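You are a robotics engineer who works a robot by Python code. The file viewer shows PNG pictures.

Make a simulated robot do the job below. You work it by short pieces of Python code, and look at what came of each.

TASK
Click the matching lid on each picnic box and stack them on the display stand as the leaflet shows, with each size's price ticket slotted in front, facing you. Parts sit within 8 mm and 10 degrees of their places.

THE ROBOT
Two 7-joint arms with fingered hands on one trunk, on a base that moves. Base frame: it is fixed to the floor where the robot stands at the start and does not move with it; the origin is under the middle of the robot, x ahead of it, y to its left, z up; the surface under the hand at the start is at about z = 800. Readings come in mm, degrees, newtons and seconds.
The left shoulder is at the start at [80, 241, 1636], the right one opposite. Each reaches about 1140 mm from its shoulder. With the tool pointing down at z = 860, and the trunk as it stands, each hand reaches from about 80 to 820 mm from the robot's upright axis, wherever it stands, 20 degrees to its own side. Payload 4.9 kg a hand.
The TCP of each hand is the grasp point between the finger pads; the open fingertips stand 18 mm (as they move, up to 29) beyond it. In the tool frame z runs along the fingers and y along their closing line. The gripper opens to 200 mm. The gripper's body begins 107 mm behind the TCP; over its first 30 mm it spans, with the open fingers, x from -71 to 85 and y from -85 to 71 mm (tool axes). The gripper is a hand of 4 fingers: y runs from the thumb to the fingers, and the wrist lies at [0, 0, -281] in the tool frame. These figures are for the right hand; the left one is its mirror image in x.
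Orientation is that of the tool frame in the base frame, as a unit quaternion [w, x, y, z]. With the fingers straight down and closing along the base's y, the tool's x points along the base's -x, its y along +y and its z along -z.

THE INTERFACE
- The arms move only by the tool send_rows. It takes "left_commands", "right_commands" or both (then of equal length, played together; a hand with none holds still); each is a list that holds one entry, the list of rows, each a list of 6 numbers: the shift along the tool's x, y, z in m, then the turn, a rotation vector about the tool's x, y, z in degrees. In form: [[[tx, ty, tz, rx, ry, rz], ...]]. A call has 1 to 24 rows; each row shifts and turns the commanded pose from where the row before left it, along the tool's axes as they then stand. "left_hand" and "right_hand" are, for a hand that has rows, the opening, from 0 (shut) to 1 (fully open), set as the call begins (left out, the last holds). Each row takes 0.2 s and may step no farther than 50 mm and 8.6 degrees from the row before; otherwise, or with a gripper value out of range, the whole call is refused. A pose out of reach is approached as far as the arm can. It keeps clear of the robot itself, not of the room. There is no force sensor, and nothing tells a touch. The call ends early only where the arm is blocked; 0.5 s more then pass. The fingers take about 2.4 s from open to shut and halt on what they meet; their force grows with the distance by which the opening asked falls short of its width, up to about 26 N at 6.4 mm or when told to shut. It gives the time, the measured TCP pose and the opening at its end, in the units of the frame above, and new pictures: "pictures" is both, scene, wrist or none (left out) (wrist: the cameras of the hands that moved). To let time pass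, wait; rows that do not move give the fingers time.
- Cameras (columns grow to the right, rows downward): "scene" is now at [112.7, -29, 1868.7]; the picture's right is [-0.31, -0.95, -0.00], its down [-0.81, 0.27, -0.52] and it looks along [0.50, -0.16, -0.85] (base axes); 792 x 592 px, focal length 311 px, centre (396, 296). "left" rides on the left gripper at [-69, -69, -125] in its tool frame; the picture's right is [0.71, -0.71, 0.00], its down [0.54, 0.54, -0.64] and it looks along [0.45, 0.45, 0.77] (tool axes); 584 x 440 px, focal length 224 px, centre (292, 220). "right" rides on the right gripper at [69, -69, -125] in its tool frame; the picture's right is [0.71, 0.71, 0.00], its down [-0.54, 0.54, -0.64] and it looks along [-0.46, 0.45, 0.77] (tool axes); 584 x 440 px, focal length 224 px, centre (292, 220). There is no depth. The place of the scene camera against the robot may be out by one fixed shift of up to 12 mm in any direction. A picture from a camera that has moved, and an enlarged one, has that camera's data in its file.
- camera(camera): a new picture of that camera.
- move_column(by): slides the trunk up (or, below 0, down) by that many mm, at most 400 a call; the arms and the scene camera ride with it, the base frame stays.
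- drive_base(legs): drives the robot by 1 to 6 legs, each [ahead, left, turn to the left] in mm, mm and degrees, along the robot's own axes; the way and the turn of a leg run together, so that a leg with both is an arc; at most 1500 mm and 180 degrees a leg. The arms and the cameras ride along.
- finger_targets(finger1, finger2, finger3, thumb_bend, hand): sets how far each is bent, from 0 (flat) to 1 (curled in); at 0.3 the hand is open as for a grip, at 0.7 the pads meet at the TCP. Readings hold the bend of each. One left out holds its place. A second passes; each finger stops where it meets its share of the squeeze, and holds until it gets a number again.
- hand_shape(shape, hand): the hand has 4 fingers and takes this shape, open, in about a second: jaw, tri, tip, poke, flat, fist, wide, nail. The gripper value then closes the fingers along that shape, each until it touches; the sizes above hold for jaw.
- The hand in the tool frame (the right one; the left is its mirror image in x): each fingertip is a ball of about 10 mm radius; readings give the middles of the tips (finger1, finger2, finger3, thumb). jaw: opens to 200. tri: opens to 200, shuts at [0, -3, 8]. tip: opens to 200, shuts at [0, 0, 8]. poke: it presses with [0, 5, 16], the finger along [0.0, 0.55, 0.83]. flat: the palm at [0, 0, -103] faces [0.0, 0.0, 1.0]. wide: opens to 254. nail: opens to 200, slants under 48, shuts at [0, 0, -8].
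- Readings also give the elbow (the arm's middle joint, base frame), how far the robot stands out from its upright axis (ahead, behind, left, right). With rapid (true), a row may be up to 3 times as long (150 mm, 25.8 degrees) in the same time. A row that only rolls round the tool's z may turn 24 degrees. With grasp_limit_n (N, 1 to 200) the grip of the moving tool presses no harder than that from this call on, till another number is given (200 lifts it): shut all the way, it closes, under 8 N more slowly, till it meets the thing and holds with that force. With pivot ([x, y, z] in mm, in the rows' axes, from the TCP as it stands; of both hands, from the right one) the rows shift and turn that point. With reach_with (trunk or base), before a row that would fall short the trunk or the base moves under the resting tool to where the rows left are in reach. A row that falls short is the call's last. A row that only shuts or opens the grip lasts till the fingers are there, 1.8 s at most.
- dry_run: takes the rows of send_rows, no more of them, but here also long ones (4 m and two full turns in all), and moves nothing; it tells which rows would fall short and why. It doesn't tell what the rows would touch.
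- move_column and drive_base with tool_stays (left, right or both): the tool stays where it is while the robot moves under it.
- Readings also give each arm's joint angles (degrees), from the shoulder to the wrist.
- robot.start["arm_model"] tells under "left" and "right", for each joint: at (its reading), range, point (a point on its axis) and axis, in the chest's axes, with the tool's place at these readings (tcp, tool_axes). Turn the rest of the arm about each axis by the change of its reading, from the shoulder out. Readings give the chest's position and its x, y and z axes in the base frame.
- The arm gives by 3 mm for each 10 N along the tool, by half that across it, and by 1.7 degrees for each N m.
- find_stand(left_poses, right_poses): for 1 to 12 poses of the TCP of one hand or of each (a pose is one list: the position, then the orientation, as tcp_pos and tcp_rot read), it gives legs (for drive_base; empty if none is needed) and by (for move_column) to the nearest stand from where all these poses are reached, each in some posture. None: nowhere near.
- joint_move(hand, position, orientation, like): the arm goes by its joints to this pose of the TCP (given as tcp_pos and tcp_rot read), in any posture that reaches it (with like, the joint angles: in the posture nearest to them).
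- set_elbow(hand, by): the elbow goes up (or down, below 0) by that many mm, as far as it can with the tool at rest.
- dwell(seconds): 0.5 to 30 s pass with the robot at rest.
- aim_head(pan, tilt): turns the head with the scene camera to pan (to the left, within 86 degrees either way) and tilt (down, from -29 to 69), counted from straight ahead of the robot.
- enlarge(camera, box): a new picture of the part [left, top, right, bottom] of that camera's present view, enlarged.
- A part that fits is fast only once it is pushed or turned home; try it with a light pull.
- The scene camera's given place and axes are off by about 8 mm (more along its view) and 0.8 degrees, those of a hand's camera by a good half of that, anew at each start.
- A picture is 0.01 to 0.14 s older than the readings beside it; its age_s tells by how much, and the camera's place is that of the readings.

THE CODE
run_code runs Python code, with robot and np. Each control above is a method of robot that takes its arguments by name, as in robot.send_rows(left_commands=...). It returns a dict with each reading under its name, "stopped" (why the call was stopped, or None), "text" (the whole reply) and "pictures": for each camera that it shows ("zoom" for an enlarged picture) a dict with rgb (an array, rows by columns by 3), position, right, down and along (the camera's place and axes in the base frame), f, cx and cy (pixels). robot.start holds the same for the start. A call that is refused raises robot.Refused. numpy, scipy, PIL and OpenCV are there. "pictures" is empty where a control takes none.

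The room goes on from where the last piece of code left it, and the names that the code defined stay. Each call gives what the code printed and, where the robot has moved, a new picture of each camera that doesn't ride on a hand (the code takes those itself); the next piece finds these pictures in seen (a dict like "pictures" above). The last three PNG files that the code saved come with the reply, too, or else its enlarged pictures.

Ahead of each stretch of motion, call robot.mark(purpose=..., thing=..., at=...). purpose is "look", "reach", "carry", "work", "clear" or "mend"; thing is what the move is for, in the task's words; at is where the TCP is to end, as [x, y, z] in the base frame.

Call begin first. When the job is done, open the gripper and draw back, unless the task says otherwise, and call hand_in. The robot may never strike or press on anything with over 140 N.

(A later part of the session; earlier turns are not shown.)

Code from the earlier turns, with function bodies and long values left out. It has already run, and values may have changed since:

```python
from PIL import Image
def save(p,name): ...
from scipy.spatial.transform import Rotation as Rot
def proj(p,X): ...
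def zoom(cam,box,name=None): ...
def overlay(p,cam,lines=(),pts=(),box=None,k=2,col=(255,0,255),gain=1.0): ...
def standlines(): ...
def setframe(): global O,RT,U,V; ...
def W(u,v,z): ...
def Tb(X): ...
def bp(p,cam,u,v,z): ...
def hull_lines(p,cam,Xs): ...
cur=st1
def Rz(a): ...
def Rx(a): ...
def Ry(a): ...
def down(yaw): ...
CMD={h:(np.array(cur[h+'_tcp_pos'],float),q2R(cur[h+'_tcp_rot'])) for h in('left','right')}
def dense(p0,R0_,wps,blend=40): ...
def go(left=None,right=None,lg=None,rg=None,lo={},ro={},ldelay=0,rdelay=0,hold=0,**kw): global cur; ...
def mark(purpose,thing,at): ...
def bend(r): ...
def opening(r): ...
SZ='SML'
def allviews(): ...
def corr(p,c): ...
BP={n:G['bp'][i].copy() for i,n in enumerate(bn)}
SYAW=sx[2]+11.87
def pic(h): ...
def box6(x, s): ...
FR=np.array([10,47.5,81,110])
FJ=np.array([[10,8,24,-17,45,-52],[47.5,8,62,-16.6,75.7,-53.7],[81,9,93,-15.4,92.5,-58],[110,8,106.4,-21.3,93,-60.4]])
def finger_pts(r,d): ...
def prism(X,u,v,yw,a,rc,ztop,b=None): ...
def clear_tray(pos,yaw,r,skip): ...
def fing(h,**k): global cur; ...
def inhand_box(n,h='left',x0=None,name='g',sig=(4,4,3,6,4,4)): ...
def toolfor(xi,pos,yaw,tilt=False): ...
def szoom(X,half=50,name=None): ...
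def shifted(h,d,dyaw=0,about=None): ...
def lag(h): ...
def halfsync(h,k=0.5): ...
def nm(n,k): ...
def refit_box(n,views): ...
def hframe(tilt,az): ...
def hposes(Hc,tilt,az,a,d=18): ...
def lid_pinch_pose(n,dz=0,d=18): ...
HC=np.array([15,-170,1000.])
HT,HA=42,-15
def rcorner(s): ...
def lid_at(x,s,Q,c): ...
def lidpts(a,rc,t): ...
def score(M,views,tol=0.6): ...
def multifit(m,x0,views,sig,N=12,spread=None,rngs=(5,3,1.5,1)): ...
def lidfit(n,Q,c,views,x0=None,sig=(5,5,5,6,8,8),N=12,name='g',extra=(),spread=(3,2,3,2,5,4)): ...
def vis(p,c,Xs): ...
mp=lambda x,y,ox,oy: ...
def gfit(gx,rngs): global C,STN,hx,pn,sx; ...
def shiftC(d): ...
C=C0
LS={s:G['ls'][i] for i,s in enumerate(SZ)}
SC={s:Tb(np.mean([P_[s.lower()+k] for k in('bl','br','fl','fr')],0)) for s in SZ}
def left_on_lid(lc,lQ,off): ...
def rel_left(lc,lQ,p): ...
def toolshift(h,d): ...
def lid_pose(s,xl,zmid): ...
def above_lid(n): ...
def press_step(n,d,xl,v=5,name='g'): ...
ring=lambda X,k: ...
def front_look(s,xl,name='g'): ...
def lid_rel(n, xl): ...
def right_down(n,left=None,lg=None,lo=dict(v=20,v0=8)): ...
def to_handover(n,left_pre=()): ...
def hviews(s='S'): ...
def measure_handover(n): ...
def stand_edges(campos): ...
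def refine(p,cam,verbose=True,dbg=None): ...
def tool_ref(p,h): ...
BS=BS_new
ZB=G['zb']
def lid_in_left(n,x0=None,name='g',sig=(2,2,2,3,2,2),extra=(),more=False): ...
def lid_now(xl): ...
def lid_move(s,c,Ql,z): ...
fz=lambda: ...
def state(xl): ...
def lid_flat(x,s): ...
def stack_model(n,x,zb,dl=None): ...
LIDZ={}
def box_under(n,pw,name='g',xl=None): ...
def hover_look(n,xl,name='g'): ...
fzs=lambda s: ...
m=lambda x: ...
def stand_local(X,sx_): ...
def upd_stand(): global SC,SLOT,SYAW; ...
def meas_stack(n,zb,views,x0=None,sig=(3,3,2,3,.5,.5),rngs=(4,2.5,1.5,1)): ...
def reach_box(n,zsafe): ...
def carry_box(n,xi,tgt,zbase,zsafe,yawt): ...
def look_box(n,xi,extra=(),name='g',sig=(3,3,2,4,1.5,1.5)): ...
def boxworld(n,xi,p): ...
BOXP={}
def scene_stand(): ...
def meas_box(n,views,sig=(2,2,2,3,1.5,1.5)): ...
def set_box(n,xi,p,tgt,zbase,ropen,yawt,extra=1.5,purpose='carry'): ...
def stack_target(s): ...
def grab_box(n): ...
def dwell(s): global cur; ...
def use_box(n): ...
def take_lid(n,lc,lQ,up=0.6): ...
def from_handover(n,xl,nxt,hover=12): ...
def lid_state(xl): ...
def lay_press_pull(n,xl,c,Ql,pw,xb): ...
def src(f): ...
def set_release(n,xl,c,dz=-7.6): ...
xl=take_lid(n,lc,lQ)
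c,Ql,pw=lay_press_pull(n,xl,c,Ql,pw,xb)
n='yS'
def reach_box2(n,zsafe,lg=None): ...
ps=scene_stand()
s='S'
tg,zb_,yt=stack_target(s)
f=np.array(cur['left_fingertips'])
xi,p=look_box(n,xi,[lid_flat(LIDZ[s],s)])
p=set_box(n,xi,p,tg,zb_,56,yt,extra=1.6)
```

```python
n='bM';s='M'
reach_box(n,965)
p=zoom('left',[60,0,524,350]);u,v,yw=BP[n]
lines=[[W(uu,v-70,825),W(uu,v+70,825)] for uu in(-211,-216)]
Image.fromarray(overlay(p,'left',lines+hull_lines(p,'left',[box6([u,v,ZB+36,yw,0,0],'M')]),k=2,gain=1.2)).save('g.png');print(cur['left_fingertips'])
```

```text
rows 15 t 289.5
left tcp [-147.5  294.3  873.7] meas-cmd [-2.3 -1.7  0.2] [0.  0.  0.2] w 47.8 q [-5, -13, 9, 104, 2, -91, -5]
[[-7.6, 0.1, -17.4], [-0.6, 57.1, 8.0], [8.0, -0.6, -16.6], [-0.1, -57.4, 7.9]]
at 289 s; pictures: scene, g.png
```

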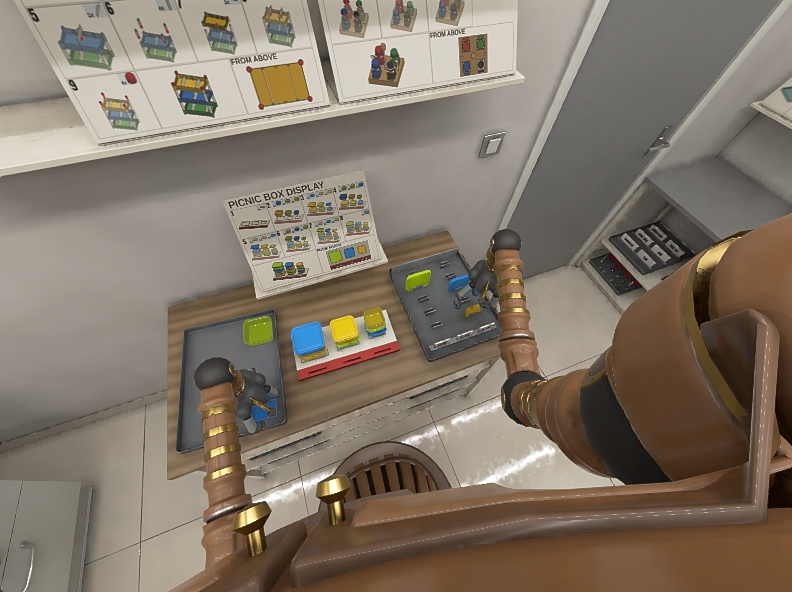

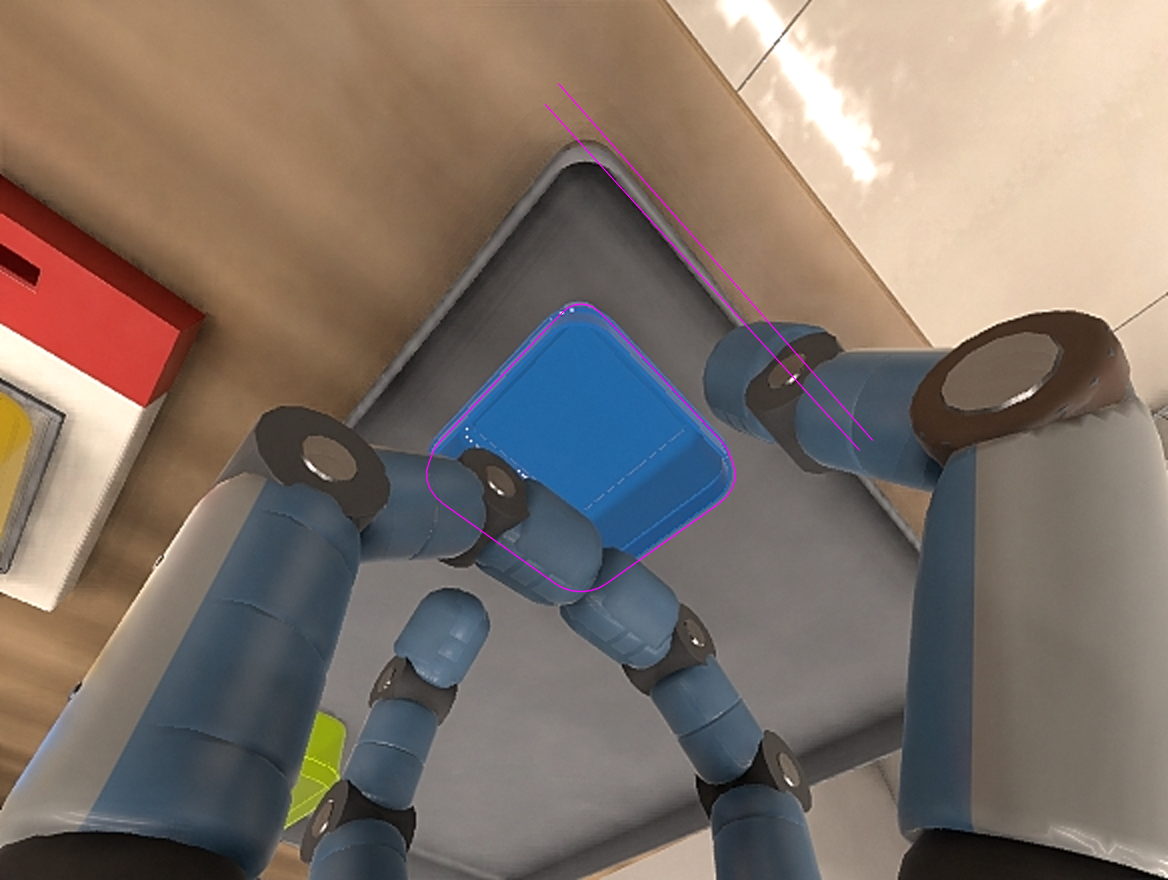

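```python
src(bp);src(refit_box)
ps=zoom('scene',[236,385,310,440]);save(ps,'g1.png');print(ps['rgb'].shape)
p=zoom('left',[230,30,370,135]);save(p,'g.png');print(p['rgb'].shape)
```

```text
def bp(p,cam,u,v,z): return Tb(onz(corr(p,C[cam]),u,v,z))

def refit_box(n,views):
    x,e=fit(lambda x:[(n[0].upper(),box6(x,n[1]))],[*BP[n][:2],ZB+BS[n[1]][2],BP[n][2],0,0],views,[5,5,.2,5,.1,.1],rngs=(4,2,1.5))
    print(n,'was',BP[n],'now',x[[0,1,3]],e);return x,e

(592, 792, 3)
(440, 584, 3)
at 289 s; pictures: g1.png, g.png
```

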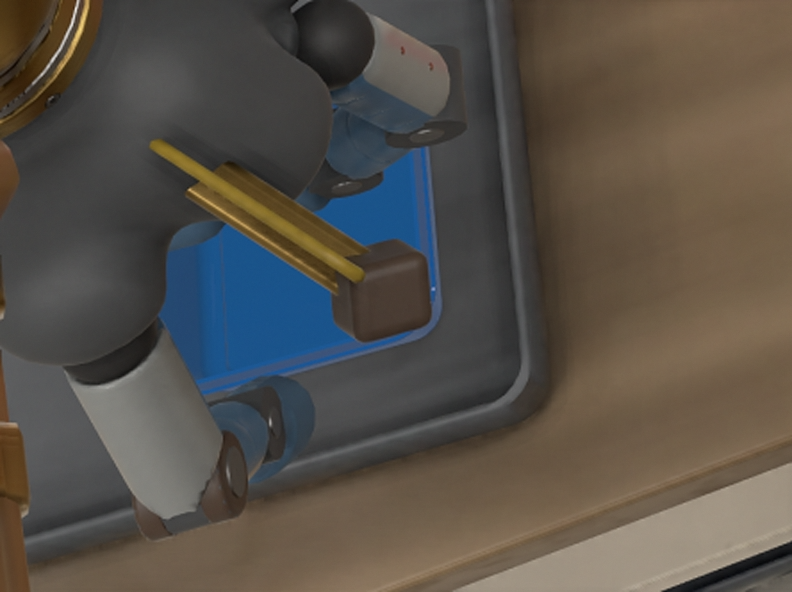

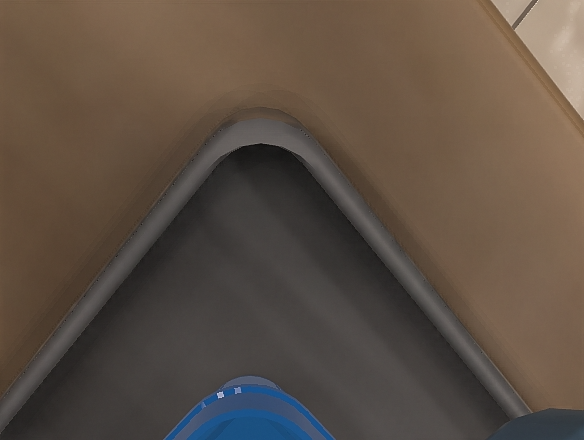

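```python
for z in (812,816,820,824,828):
    print(z,bp(p,'left',400,283,z).round(1),bp(p,'left',490,395,z).round(1),'|',bp(ps,'scene',400,430,z).round(1),bp(ps,'scene',60,525,z).round(1))
```

```text
812 [-209.5  273.4  812. ] [-208.   300.3  812. ] | [-206.7  278.7  812. ] [-200.7  374.2  812. ]
816 [-209.7  272.5  816. ] [-208.2  298.7  816. ] | [-207.7  277.6  816. ] [-201.7  372.8  816. ]
820 [-210.   271.5  820. ] [-208.5  297.2  820. ] | [-208.8  276.5  820. ] [-202.8  371.3  820. ]
824 [-210.2  270.6  824. ] [-208.7  295.6  824. ] | [-209.9  275.4  824. ] [-203.9  369.8  824. ]
828 [-210.4  269.6  828. ] [-209.   294.1  828. ] | [-210.9  274.3  828. ] [-205.   368.4  828. ]
at 289 s; pictures: none, as the robot has not moved
```

```python
ps=scene_stand();BOXP['yS']=(BOXP['yS']+meas_box('yS',[(ps,'scene')],sig=(2,2,.3,3,.2,.2)))/2
xi=grab_box(n)
tg,zb_,yt=stack_target(s);print(tg,zb_,yt)
carry_box(n,xi,tg,zb_,975,yt)
f=np.array(cur['left_fingertips']);xi[1]=(f[1,1]+f[3,1])/2
xi,p=look_box(n,xi,[lid_flat(LIDZ[s],s)])
```

```text
refine scene shift [ 0.44 -0.08 -0.78] 364 0.22
yS box [   2.43 -122.1   921.5     0.47    0.25   -0.26] (80, 0.25) off frame [-2.03 -0.26] bottom over lid mid 2.76
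bM was [-145.23  296.04   -3.42] now [-146.5   293.83   -3.47] (62, 0.07)
{'f2': (144.5, 'gL'), 'th': (273.9, 'gL')}
rows 4 t 290.6
left tcp [-145.6  294.3  842.4] meas-cmd [ 0.4 -0.4 -1.1] [ 0.  -0.   0.2] w 47.8 q [-5, -12, 9, 99, 2, -86, -5]
lag [ 0.68 -0.87 -0.31]
left bend [0.78, 0.55, 0.78, 0.56] tips [[-7.6, 0.1, -17.4], [0.3, 46.2, 8.9], [8.0, -0.6, -16.6], [0.3, -45.3, 8.1]] w 37.1 None
[  6.25 -12.53] 897.8723858682745 -0.4971537822667129
rows 14 t 295.2
left tcp [  5.5 -13.5 949.5] meas-cmd [-0.3 -1.   0.2] [-0.   0.2  0. ] w 34.7 q [-22, 16, -6, 82, 2, -98, 29]
left_fingertips : [[-7.6, 0.1, -17.4], [-0.2, 48.2, 8.6], [8.0, -0.6, -16.6], [-0.1, -43.1, 7.8]]
refine left shift [-1.22  1.17 -0.02] 54 0.2
in hand [ 1.41  3.13  3.75  0.52 -0.11 -0.38] (46, 0.08) | rim at [  8.83 -12.08 945.97] bottom at [  8.87 -12.37 910.02] yaw,tilts [-90.98  -0.46  -0.06]
at 295 s; pictures: scene, g.png
```

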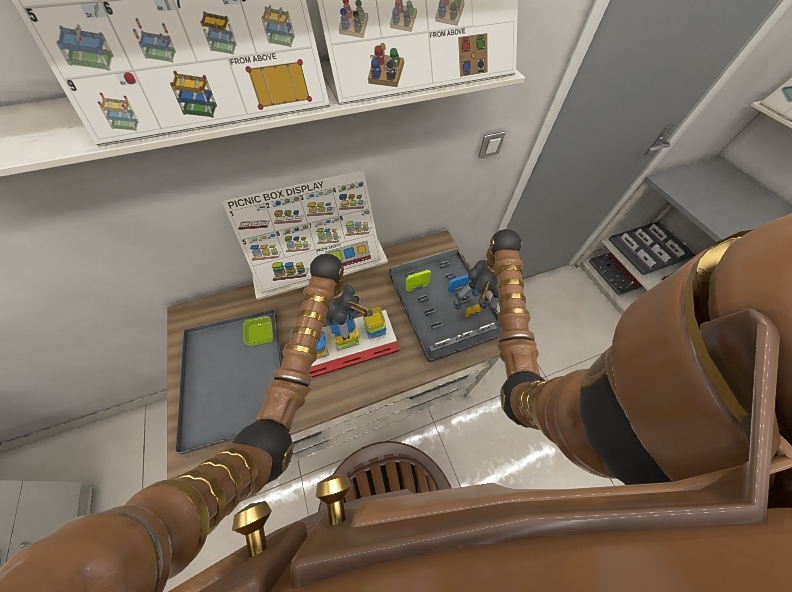

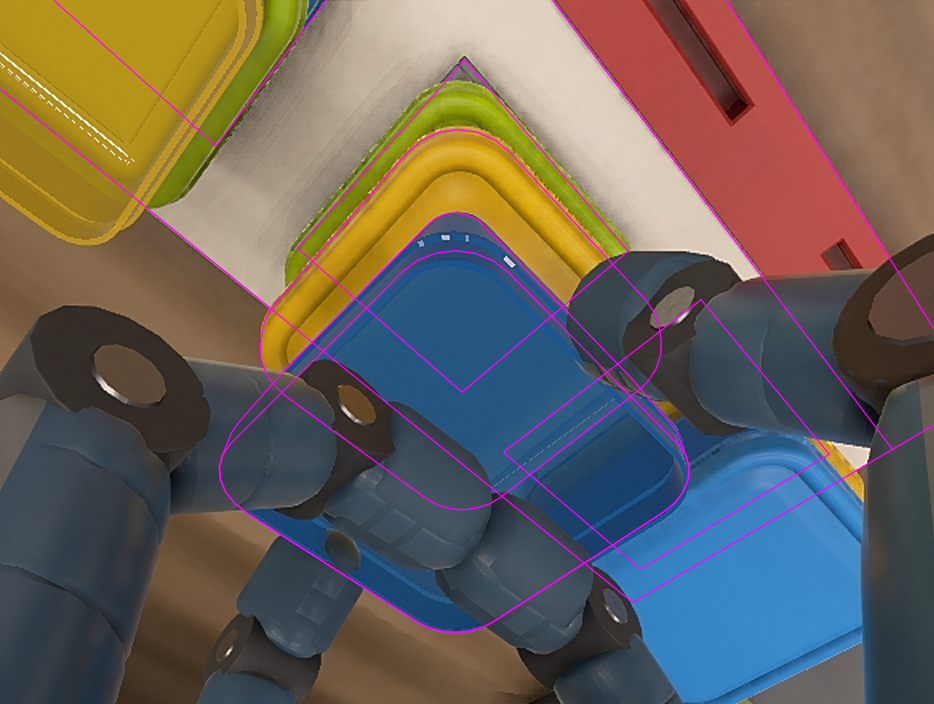

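```python
p=set_box(n,xi,p,tg,zb_,64,yt,extra=1.0)
BOXP[n]=meas_box(n,[(p,'left'),(scene_stand(),'scene')]);print(cur['left_fingertips'])
n='gL';s='L'
reach_box(n,975)
ps=scene_stand();BOXP['bM']=(BOXP['bM']+meas_box('bM',[(ps,'scene')],sig=(2,2,.3,3,.2,.2)))/2
Image.fromarray(overlay(ps,'scene',hull_lines(ps,'scene',[box6(BOXP[k],k[1]) for k in('yS','bM')])+standlines(),k=1.3)).save('g1.png')
```

```text
corr [-2.6 -0.3] -13.2 0.5
rows 4 t 296.4
left tcp [  4.3 -13.5 936.9] meas-cmd [1.1 0.3 0.3] [ 0.1 -0.2 -0.1] w 34.7 q [-22, 16, -6, 81, 2, -96, 30]
pinch [-0.2 48.2  8.6] [ -0.1 -43.1   7.8]
refine left shift [-0.34  0.04  0.24] 59 0.16
in hand [ 1.48  2.86  3.44  0.61 -0.77 -0.56] (46, 0.1) | rim at [  6.99 -11.65 933.86] bottom at [  7.62 -11.97 897.92] yaw,tilts [-90.65  -0.51  -1.01]
lag [1.   0.66 0.72]
left bend [0.78, 0.48, 0.78, 0.48] tips [[-7.6, 0.1, -17.4], [0.1, 64.5, 8.7], [8.0, -0.6, -16.6], [0.1, -65.5, 8.3]] w 54.8 None
refine left shift [-0.37 -0.48 -0.38] 114 0.42
in hand [ 0.38  0.97  2.47  0.33 -1.08 -0.39] (57, 0.04) | rim at [  5.51 -11.94 934.45] bottom at [  6.28 -12.17 898.51] yaw,tilts [-90.28  -0.37  -1.23]
bottom over lid mid 3.9381791205202035
refine scene shift [0.04 0.01 0.17] 269 0.17
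bM box [  5.49 -11.52 933.83  -0.49  -0.68  -2.05] (98, 0.12) off frame [-0.98  0.32] bottom over lid mid 3.31
[[-7.6, 0.1, -17.4], [0.1, 64.5, 8.7], [8.0, -0.6, -16.6], [0.1, -65.5, 8.3]]
rows 13 t 301.4
left tcp [128.1 280.5 876.9] meas-cmd [ 0.   0.9 -1. ] [ 0.   0.  -0.2] w 54.8 q [0, 24, 6, 60, -2, -84, -8]
refine scene shift [ 0.44 -0.09 -0.86] 366 0.2
bM box [  5.07 -11.53 933.8   -0.46  -0.66  -2.04] (97, 0.12) off frame [-1.4   0.31] bottom over lid mid 3.28
at 301 s; pictures: scene, g0.png, g1.png
```

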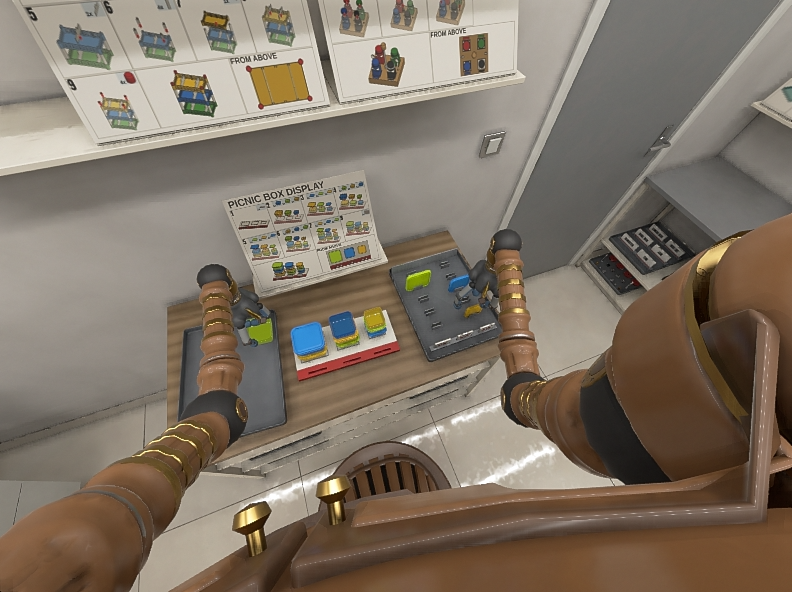

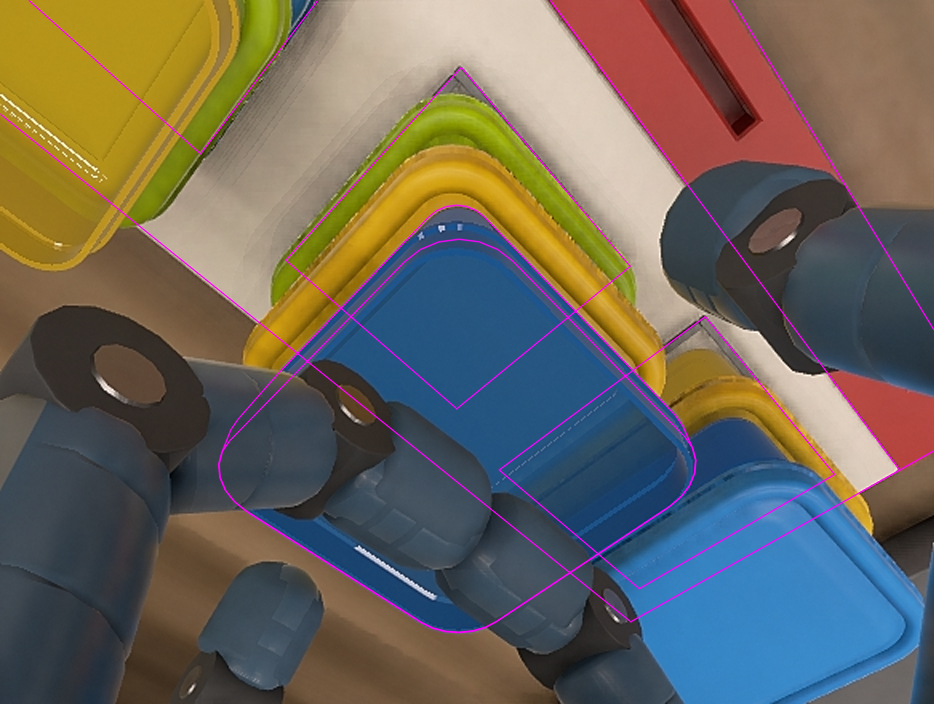

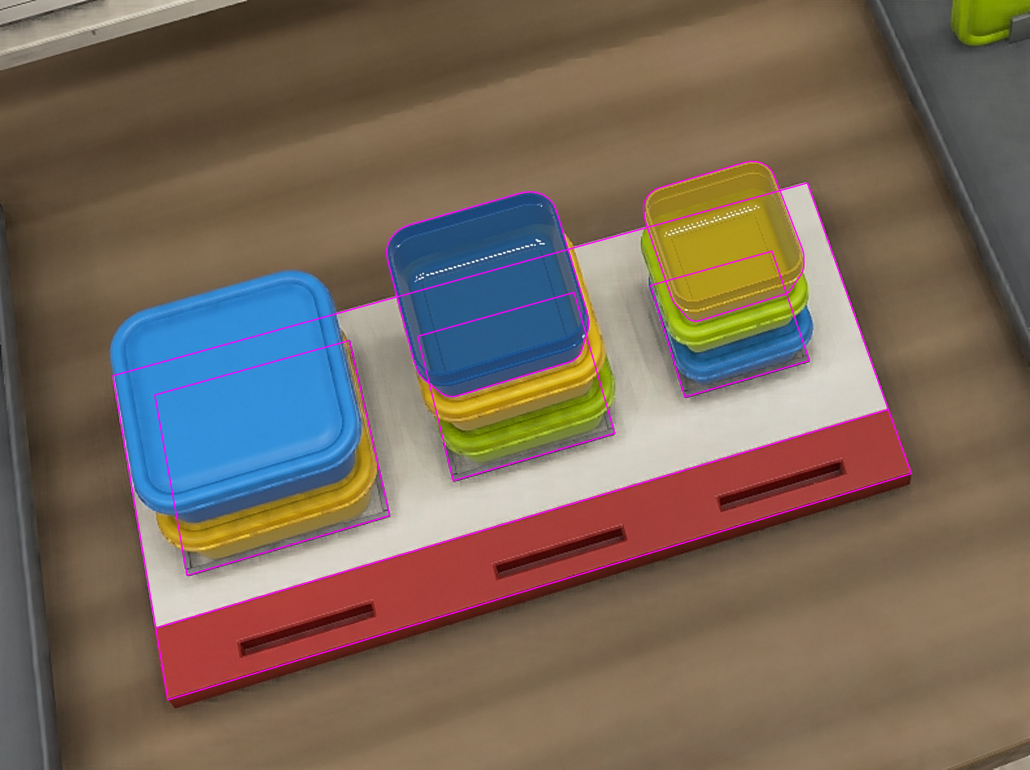

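```python
pz=szoom(W(6,-12,905),22,'g1')
pr=pic('right');q=corr(pr,C['right']);uv=proj(q,W(6,-12,900))[0];print(uv)
pl=pic('left');print(proj(corr(pl,C['left']),W(6,-12,900))[0])
pr2=zoom('right',[uv[0]-60,uv[1]-45,uv[0]+60,uv[1]+45],'g')
save(pr,'g0.png')
```

```text
[-15631.11  10620.54]
[1060.07 1315.05]
Traceback (most recent call last):
  File "code104", line 4, in <module>
    pr2=zoom('right',[uv[0]-60,uv[1]-45,uv[0]+60,uv[1]+45],'g')
  File "code6", line 3, in zoom
    p=robot.enlarge(camera=cam,box=[int(round(x)) for x in box])['pictures']['zoom']
      ~~~~~~~~~~~~~^^^^^^^^^^^^^^^^^^^^^^^^^^^^^^^^^^^^^^^^^^^^^
Refused: -15691 is not a number from 0 to 584
at 301 s; pictures: g1.png
```

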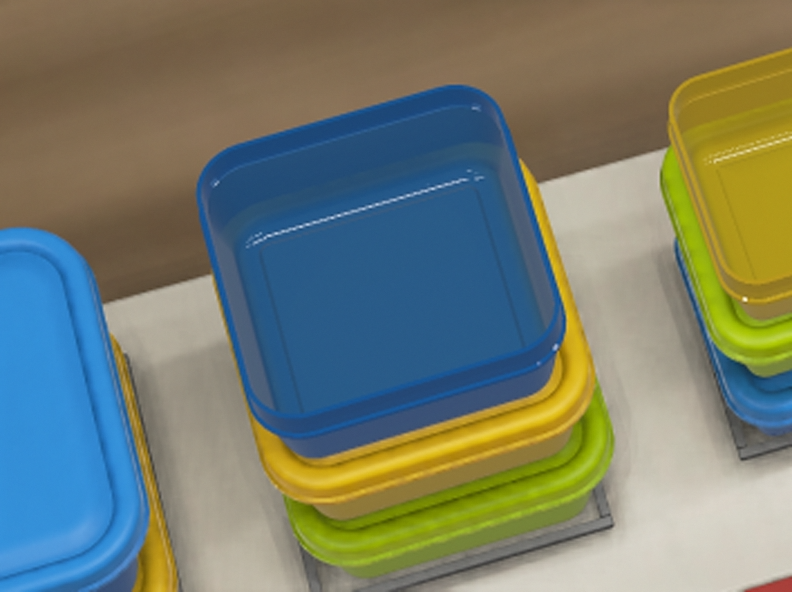

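```python
xi=grab_box(n)
tg,zb_,yt=stack_target(s);print(tg,zb_,yt)
carry_box(n,xi,tg,zb_,980,yt)
f=np.array(cur['left_fingertips']);xi[1]=(f[1,1]+f[3,1])/2
xi,p=look_box(n,xi,[lid_flat(LIDZ[s],s)])
```

```text
gL was [128.1  279.67  -4.46] now [126.48 276.9   -4.44] (76, 0.06)
rows 4 t 302.4
left tcp [126.7 280.2 849.3] meas-cmd [-0.5  2.2  1.4] [-0.3 -1.1 -0.1] w 54.8 q [0, 25, 6, 55, -2, -78, -8]
lag [-0.21  2.73  0.65]
left bend [0.78, 0.51, 0.78, 0.53] tips [[-7.6, 0.1, -17.4], [-0.2, 55.2, 10.1], [8.0, -0.6, -16.6], [0.6, -52.6, 7.6]] w 43.2 None
[  7.86 108.87] 906.6288271963227 -0.9236053256982566
rows 11 t 306.3
left tcp [  7.7 109.3 963.8] meas-cmd [1.1 0.4 1.4] [ 0.1  0.1 -0. ] w 43.3 q [-16, 10, 0, 92, 0, -102, 16]
left_fingertips : [[-7.6, 0.1, -17.4], [-3.5, 54.1, 10.2], [8.0, -0.6, -16.6], [0.6, -52.6, 7.6]]
refine left shift [0.49 0.88 0.5 ] 142 0.35
in hand [-2.79 -0.23  4.18  1.23  0.65  8.9 ] (79, 0.05) | rim at [  7.45 107.67 960.07] bottom at [  7.05 113.88 920.27] yaw,tilts [-92.25   8.87   0.57]
at 306 s; pictures: scene, g.png
```

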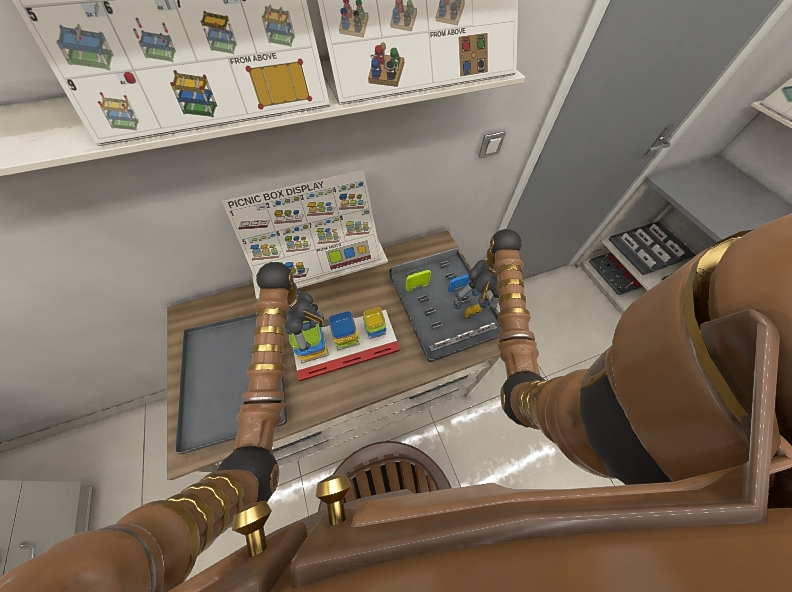

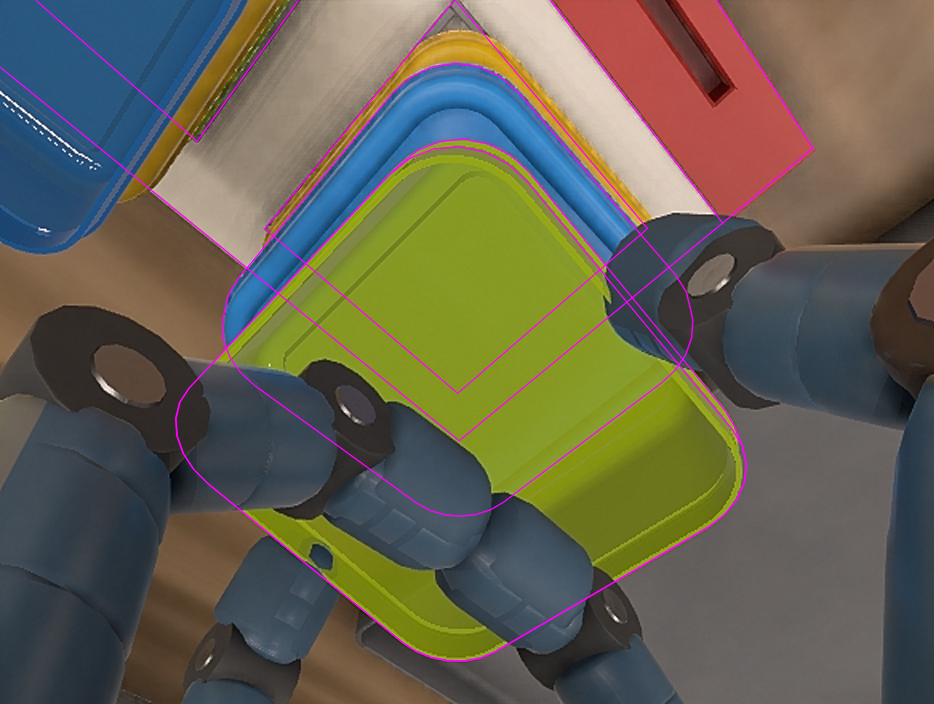

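```python
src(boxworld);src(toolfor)
t,R=tool_ref(p,'left');Rb=R@Rx(xi[4])@Ry(xi[5])@Rz(xi[3]);rim=t+R@xi[:3]
dR=down(-90+yt)@Rb.T;tgt=W(*tg,zb_+BS[s][2]+6)
CMD['left']=(t,R);P1=(tgt+dR@(t-rim),dR@R);print(Tb(P1[0]),np.degrees(Rot.from_matrix(dR).as_rotvec())@RT)
mark('carry',nm(n,'picnic box'),P1[0]-[0,0,7])
go(left=[P1],lo=dict(v=14,v0=8,v1=6,acc=5))
f=np.array(cur['left_fingertips']);print(f);xi[1]=(f[1,1]+f[3,1])/2
xi,p=look_box(n,xi,[lid_flat(LIDZ[s],s)],sig=(3,3,2,4,1.5,5))
```

```text
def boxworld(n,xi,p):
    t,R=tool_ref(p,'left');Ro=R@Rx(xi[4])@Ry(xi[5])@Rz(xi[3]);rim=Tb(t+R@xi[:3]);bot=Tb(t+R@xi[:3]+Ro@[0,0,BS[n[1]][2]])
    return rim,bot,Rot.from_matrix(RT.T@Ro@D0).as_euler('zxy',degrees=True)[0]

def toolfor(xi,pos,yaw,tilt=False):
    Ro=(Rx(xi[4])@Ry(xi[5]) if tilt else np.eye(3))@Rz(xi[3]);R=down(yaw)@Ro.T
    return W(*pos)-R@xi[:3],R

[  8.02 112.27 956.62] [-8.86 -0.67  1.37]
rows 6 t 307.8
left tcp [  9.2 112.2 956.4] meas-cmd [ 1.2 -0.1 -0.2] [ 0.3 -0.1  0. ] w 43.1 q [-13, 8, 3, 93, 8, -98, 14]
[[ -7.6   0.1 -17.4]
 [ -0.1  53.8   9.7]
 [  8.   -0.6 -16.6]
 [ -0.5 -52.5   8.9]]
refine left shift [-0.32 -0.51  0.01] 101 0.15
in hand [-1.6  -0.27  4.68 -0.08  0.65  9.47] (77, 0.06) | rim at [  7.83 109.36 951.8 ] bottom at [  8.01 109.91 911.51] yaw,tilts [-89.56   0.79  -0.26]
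at 308 s; pictures: scene, g.png
```

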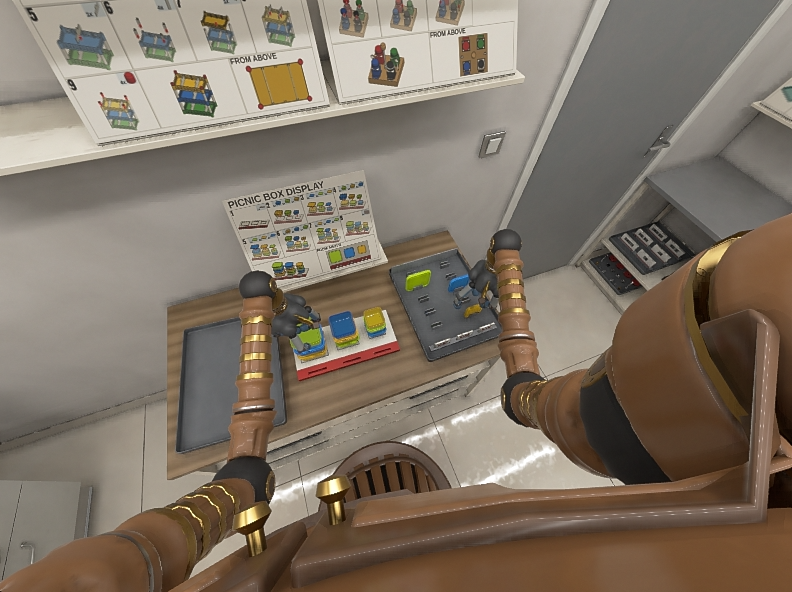

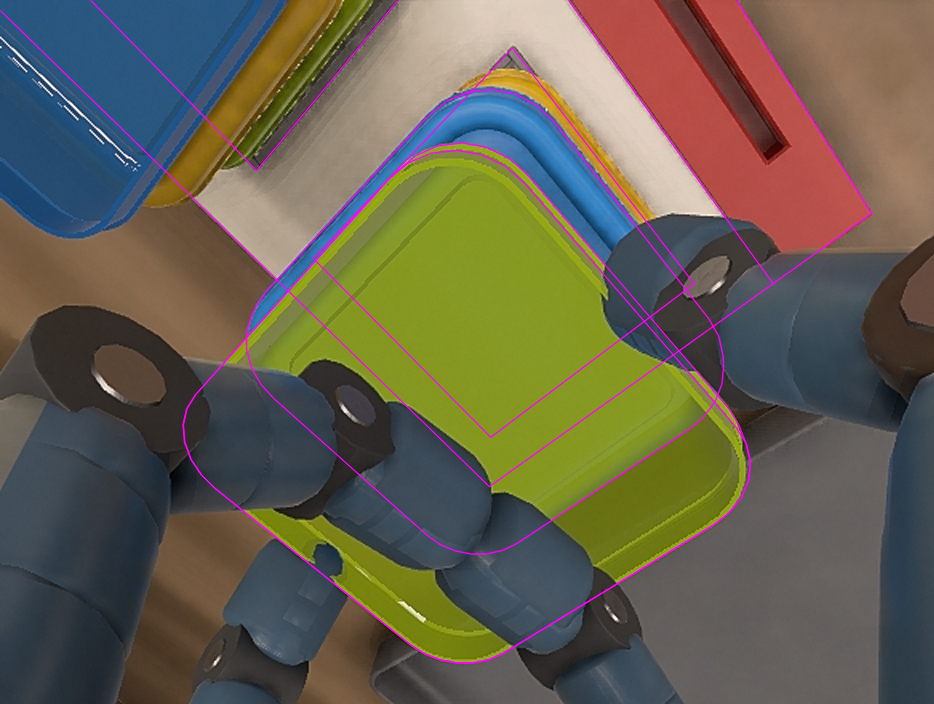

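```python
p=set_box(n,xi,p,tg,zb_,62,yt,extra=1.0)
BOXP[n]=meas_box(n,[(p,'left'),(scene_stand(),'scene')]);print(cur['left_fingertips'])
```

```text
corr [-0.06 -0.77] -5.9 -1.4
rows 3 t 308.8
left tcp [  8.5 111.3 950.8] meas-cmd [0.5 0.4 0.5] [0.1 0.1 0.3] w 43.1 q [-13, 8, 3, 92, 8, -97, 12]
pinch [-0.1 53.8  9.7] [ -0.5 -52.5   8.9]
refine left shift [ 0.13 -0.06  0.17] 102 0.12
in hand [-1.73 -0.41  4.42 -0.06  0.49  8.9 ] (76, 0.06) | rim at [  8.04 108.77 946.86] bottom at [  8.27 108.97 906.58] yaw,tilts [-90.67   0.28  -0.32]
lag [0.42 0.26 0.69]
left bend [0.78, 0.49, 0.78, 0.48] tips [[-7.6, 0.1, -17.4], [-0.1, 63.1, 8.3], [8.0, -0.6, -16.6], [0.5, -62.8, 8.1]] w 53.0 None
refine left shift [ 0.19 -0.12  0.14] 101 0.13
in hand [-1.81 -1.32  3.67 -0.03  0.35  8.85] (89, 0.05) | rim at [  7.17 108.94 947.05] bottom at [  7.47 109.12 906.77] yaw,tilts [-90.65   0.25  -0.43]
bottom over lid mid 3.436210911362082
refine scene shift [ 0.51 -0.07 -0.83] 369 0.21
gL box [  7.15 108.98 947.26  -0.64  -0.02  -0.37] (125, 0.07) off frame [-1.53 -0.07] bottom over lid mid 3.65
[[-7.6, 0.1, -17.4], [-0.1, 63.1, 8.3], [8.0, -0.6, -16.6], [0.5, -62.8, 8.1]]
at 310 s; pictures: scene, g0.png
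```

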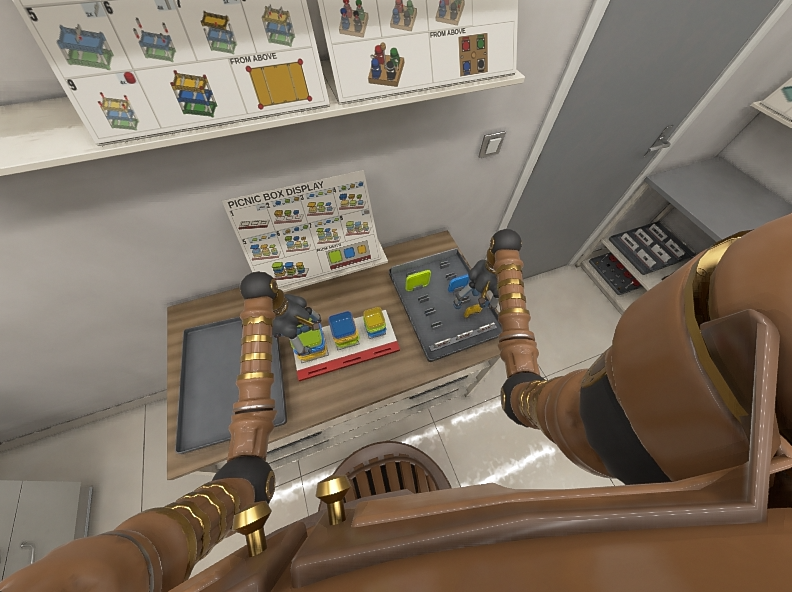

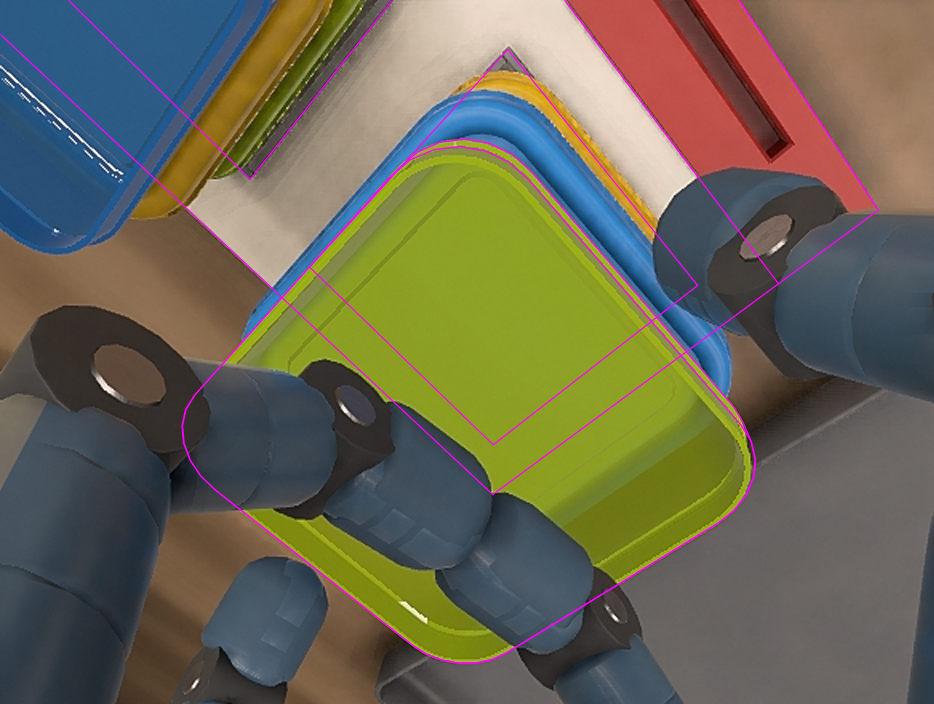

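```python
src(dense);print(FR,FJ,HA,HC)
def hand_pts(p,R,rs,h):
    sx_=1 if h=='right' else -1
    D=[(sx_,0),(0,1),(-sx_,0),(0,-1)]
    P=np.vstack([finger_pts(r,d) for r,d in zip(rs,D)]+[[[69*sx_,-69,-125]]])
    return np.array([Tb(x) for x in P@R.T+p])
def stacks_now(top={}):
    return {k:(*SC[k][:2],SYAW,LS[k][0],12,top.get(k,BOXP[{'S':'yS','M':'bM','L':'gL'}[k]][2]+6)) for k in SZ}
def clr(p,R,rs,h,obs=None):
    X=hand_pts(p,R,rs,h);obs=obs or stacks_now()
    return {k:round(float(prism(X,*o).min()-12),1) for k,o in obs.items()}
def path_clr(p0,R0_,wps,rs,h,blend=30,obs=None):
    at,T=dense(p0,R0_,wps,blend);cs=[clr(*at(t),rs,h,obs) for t in np.linspace(0,T,40)]
    return {k:min(c[k] for c in cs) for k in cs[0]}
for HCt in [(15,-170,1000),(15,-180,1015)]:
  for s_ in SZ:
    a=LS[s_][0];(pl_,Rl),_=hposes(HCt,47,HA,a);_,(pr_,Rr)=hposes(HCt,37,HA,a);nn=hframe(47,HA)[:,2];r=rcorner(s_)+14
    print(HCt,s_,'left',path_clr(W(8,-40,1005),down(-135),[(pl_+nn*45,Rl),(pl_,Rl)],[r]*4,'left'),'right',clr(pr_,Rr,[81,21,81,21],'right'))
    print('    away',path_clr(pl_,Rl,[(W(6,SC[s_][1],BOXP[{'S':'yS','M':'bM','L':'gL'}[s_]][2]+51),down(-135))],[r-10]*4,'left'),'on',clr(W(*SC[s_][:2],BOXP[{'S':'yS','M':'bM','L':'gL'}[s_]][2]+7),down(-136),[r]*4,'left'))
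```

```text
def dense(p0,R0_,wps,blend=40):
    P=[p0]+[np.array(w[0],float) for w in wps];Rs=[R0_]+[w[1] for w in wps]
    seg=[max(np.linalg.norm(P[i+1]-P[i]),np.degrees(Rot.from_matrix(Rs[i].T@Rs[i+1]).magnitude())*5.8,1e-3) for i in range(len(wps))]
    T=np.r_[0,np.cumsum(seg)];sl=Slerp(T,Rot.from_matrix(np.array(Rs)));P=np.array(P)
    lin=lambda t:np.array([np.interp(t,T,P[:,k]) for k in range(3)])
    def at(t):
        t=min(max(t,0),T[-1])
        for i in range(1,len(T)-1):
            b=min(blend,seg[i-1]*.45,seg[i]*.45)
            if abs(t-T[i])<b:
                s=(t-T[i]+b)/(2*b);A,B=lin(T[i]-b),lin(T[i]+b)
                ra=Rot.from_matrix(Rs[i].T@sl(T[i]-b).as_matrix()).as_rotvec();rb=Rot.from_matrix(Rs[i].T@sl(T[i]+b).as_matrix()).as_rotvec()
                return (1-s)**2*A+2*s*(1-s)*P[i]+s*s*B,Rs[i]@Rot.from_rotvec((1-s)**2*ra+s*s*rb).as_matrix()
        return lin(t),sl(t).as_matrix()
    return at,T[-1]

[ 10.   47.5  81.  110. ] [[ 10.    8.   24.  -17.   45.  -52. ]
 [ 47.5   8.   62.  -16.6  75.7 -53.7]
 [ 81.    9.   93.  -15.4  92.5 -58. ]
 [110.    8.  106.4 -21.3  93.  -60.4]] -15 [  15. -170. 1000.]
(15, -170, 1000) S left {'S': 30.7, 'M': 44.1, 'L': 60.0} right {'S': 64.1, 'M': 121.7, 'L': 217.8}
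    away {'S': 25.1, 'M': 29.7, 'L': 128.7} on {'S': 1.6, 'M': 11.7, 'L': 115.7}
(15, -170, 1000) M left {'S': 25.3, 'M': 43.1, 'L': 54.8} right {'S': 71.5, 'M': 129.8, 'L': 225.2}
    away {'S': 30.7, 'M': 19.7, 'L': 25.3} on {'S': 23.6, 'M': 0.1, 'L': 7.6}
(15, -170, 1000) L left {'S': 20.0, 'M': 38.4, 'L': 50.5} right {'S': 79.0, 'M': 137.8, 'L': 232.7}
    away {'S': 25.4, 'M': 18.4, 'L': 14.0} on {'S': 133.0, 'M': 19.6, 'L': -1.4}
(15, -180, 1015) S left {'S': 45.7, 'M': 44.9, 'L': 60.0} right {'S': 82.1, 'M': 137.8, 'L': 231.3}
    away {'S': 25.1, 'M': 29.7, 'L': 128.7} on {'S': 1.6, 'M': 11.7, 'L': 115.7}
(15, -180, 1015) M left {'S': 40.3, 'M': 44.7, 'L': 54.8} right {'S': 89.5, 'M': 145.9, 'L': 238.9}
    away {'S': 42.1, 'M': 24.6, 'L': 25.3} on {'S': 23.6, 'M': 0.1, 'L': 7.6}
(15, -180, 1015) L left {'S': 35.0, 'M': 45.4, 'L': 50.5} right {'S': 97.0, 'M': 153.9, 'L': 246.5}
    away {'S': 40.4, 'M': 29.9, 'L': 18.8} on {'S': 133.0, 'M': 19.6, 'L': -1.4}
at 310 s; pictures: none, as the robot has not moved
```

```python
n='yS';s='S'
right_down(n,left=[shifted('left',[0,0,48])])
to_handover(n,[(W(8,-20,1008),down(-135))])
lc,lQ,views=measure_handover(n)
pr=pic('right');uv=proj(corr(pr,C['right']),W(6,-12,900))[0];print(uv)
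pr2=zoom('right',[uv[0]-80,uv[1]-60,uv[0]+80,uv[1]+60]);Image.fromarray(overlay(pr2,'right',hull_lines(pr2,'right',[box6(BOXP[k],k[1]) for k in('yS','bM','gL')]),k=2,gain=1.3)).save('g1.png')
```

```text
yS lid was [ -50.72 -494.16    1.2 ] now [ -49.91 -493.68  840.42    1.29   -0.02] (40, 0.05)
rows 6 t 311.4
left tcp [  6.8 112.9 996.7] meas-cmd [-1.2  2.  -1.6] [-0.1  0.3  0.2] w 53.0 q [-13, 9, 3, 98, 8, -104, 13]
right tcp [ -51.6 -494.4  864.6] meas-cmd [-1.2 -0.5 -0.2] [0.2 0.1 0.1] w 69.8 q [63, 15, -44, 76, 10, -87, -23]
lag [-1.6  -0.49  0.08]
right bend [0.41, 0.71, 0.41, 0.7] tips [[80.8, -0.6, 9.4], [0.1, 6.6, 5.4], [-80.4, 0.5, 9.2], [0.9, -12.5, 8.7]] w 67.4 None
rows 22 t 317.4
left tcp [  26.8 -132.  1035.4] meas-cmd [ 1.8  0.5 -0.7] [-0.1  0.2  0.5] w 94.7 q [-18, 21, 1, 75, 47, -91, -38]
right tcp [   7.3 -187.5 1017.1] meas-cmd [-3.2 -0.8  0.4] [-0.1  0.2  0.1] w 67.3 q [35, 6, -17, 89, 55, -97, 91]
left_fingertips : [[-55.5, 0.3, 7.5], [-0.2, 58.4, 8.0], [56.7, 0.4, 8.0], [0.1, -57.5, 8.4]]
right_fingertips : [[80.8, -0.6, 9.4], [-0.2, 5.8, 6.4], [-82.6, -0.3, 8.4], [-0.1, -10.7, 8.8]]
   135.1 [-2.6   0.18  0.8   1.03  2.04  0.02] (124, 0.25)
   134.5 [-2.6   0.2   0.81  1.    1.98  0.05] (123, 0.24)
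   133.9 [-2.59  0.18  0.75  1.07  2.17  0.07] (124, 0.24)
lid in left hand (l,-e,n) [ -4.26  -0.73 -53.26] angles z,x,y [0.65 2.26 0.36]
[262.76 140.68]
at 317 s; pictures: scene, g.png, g1.png
```

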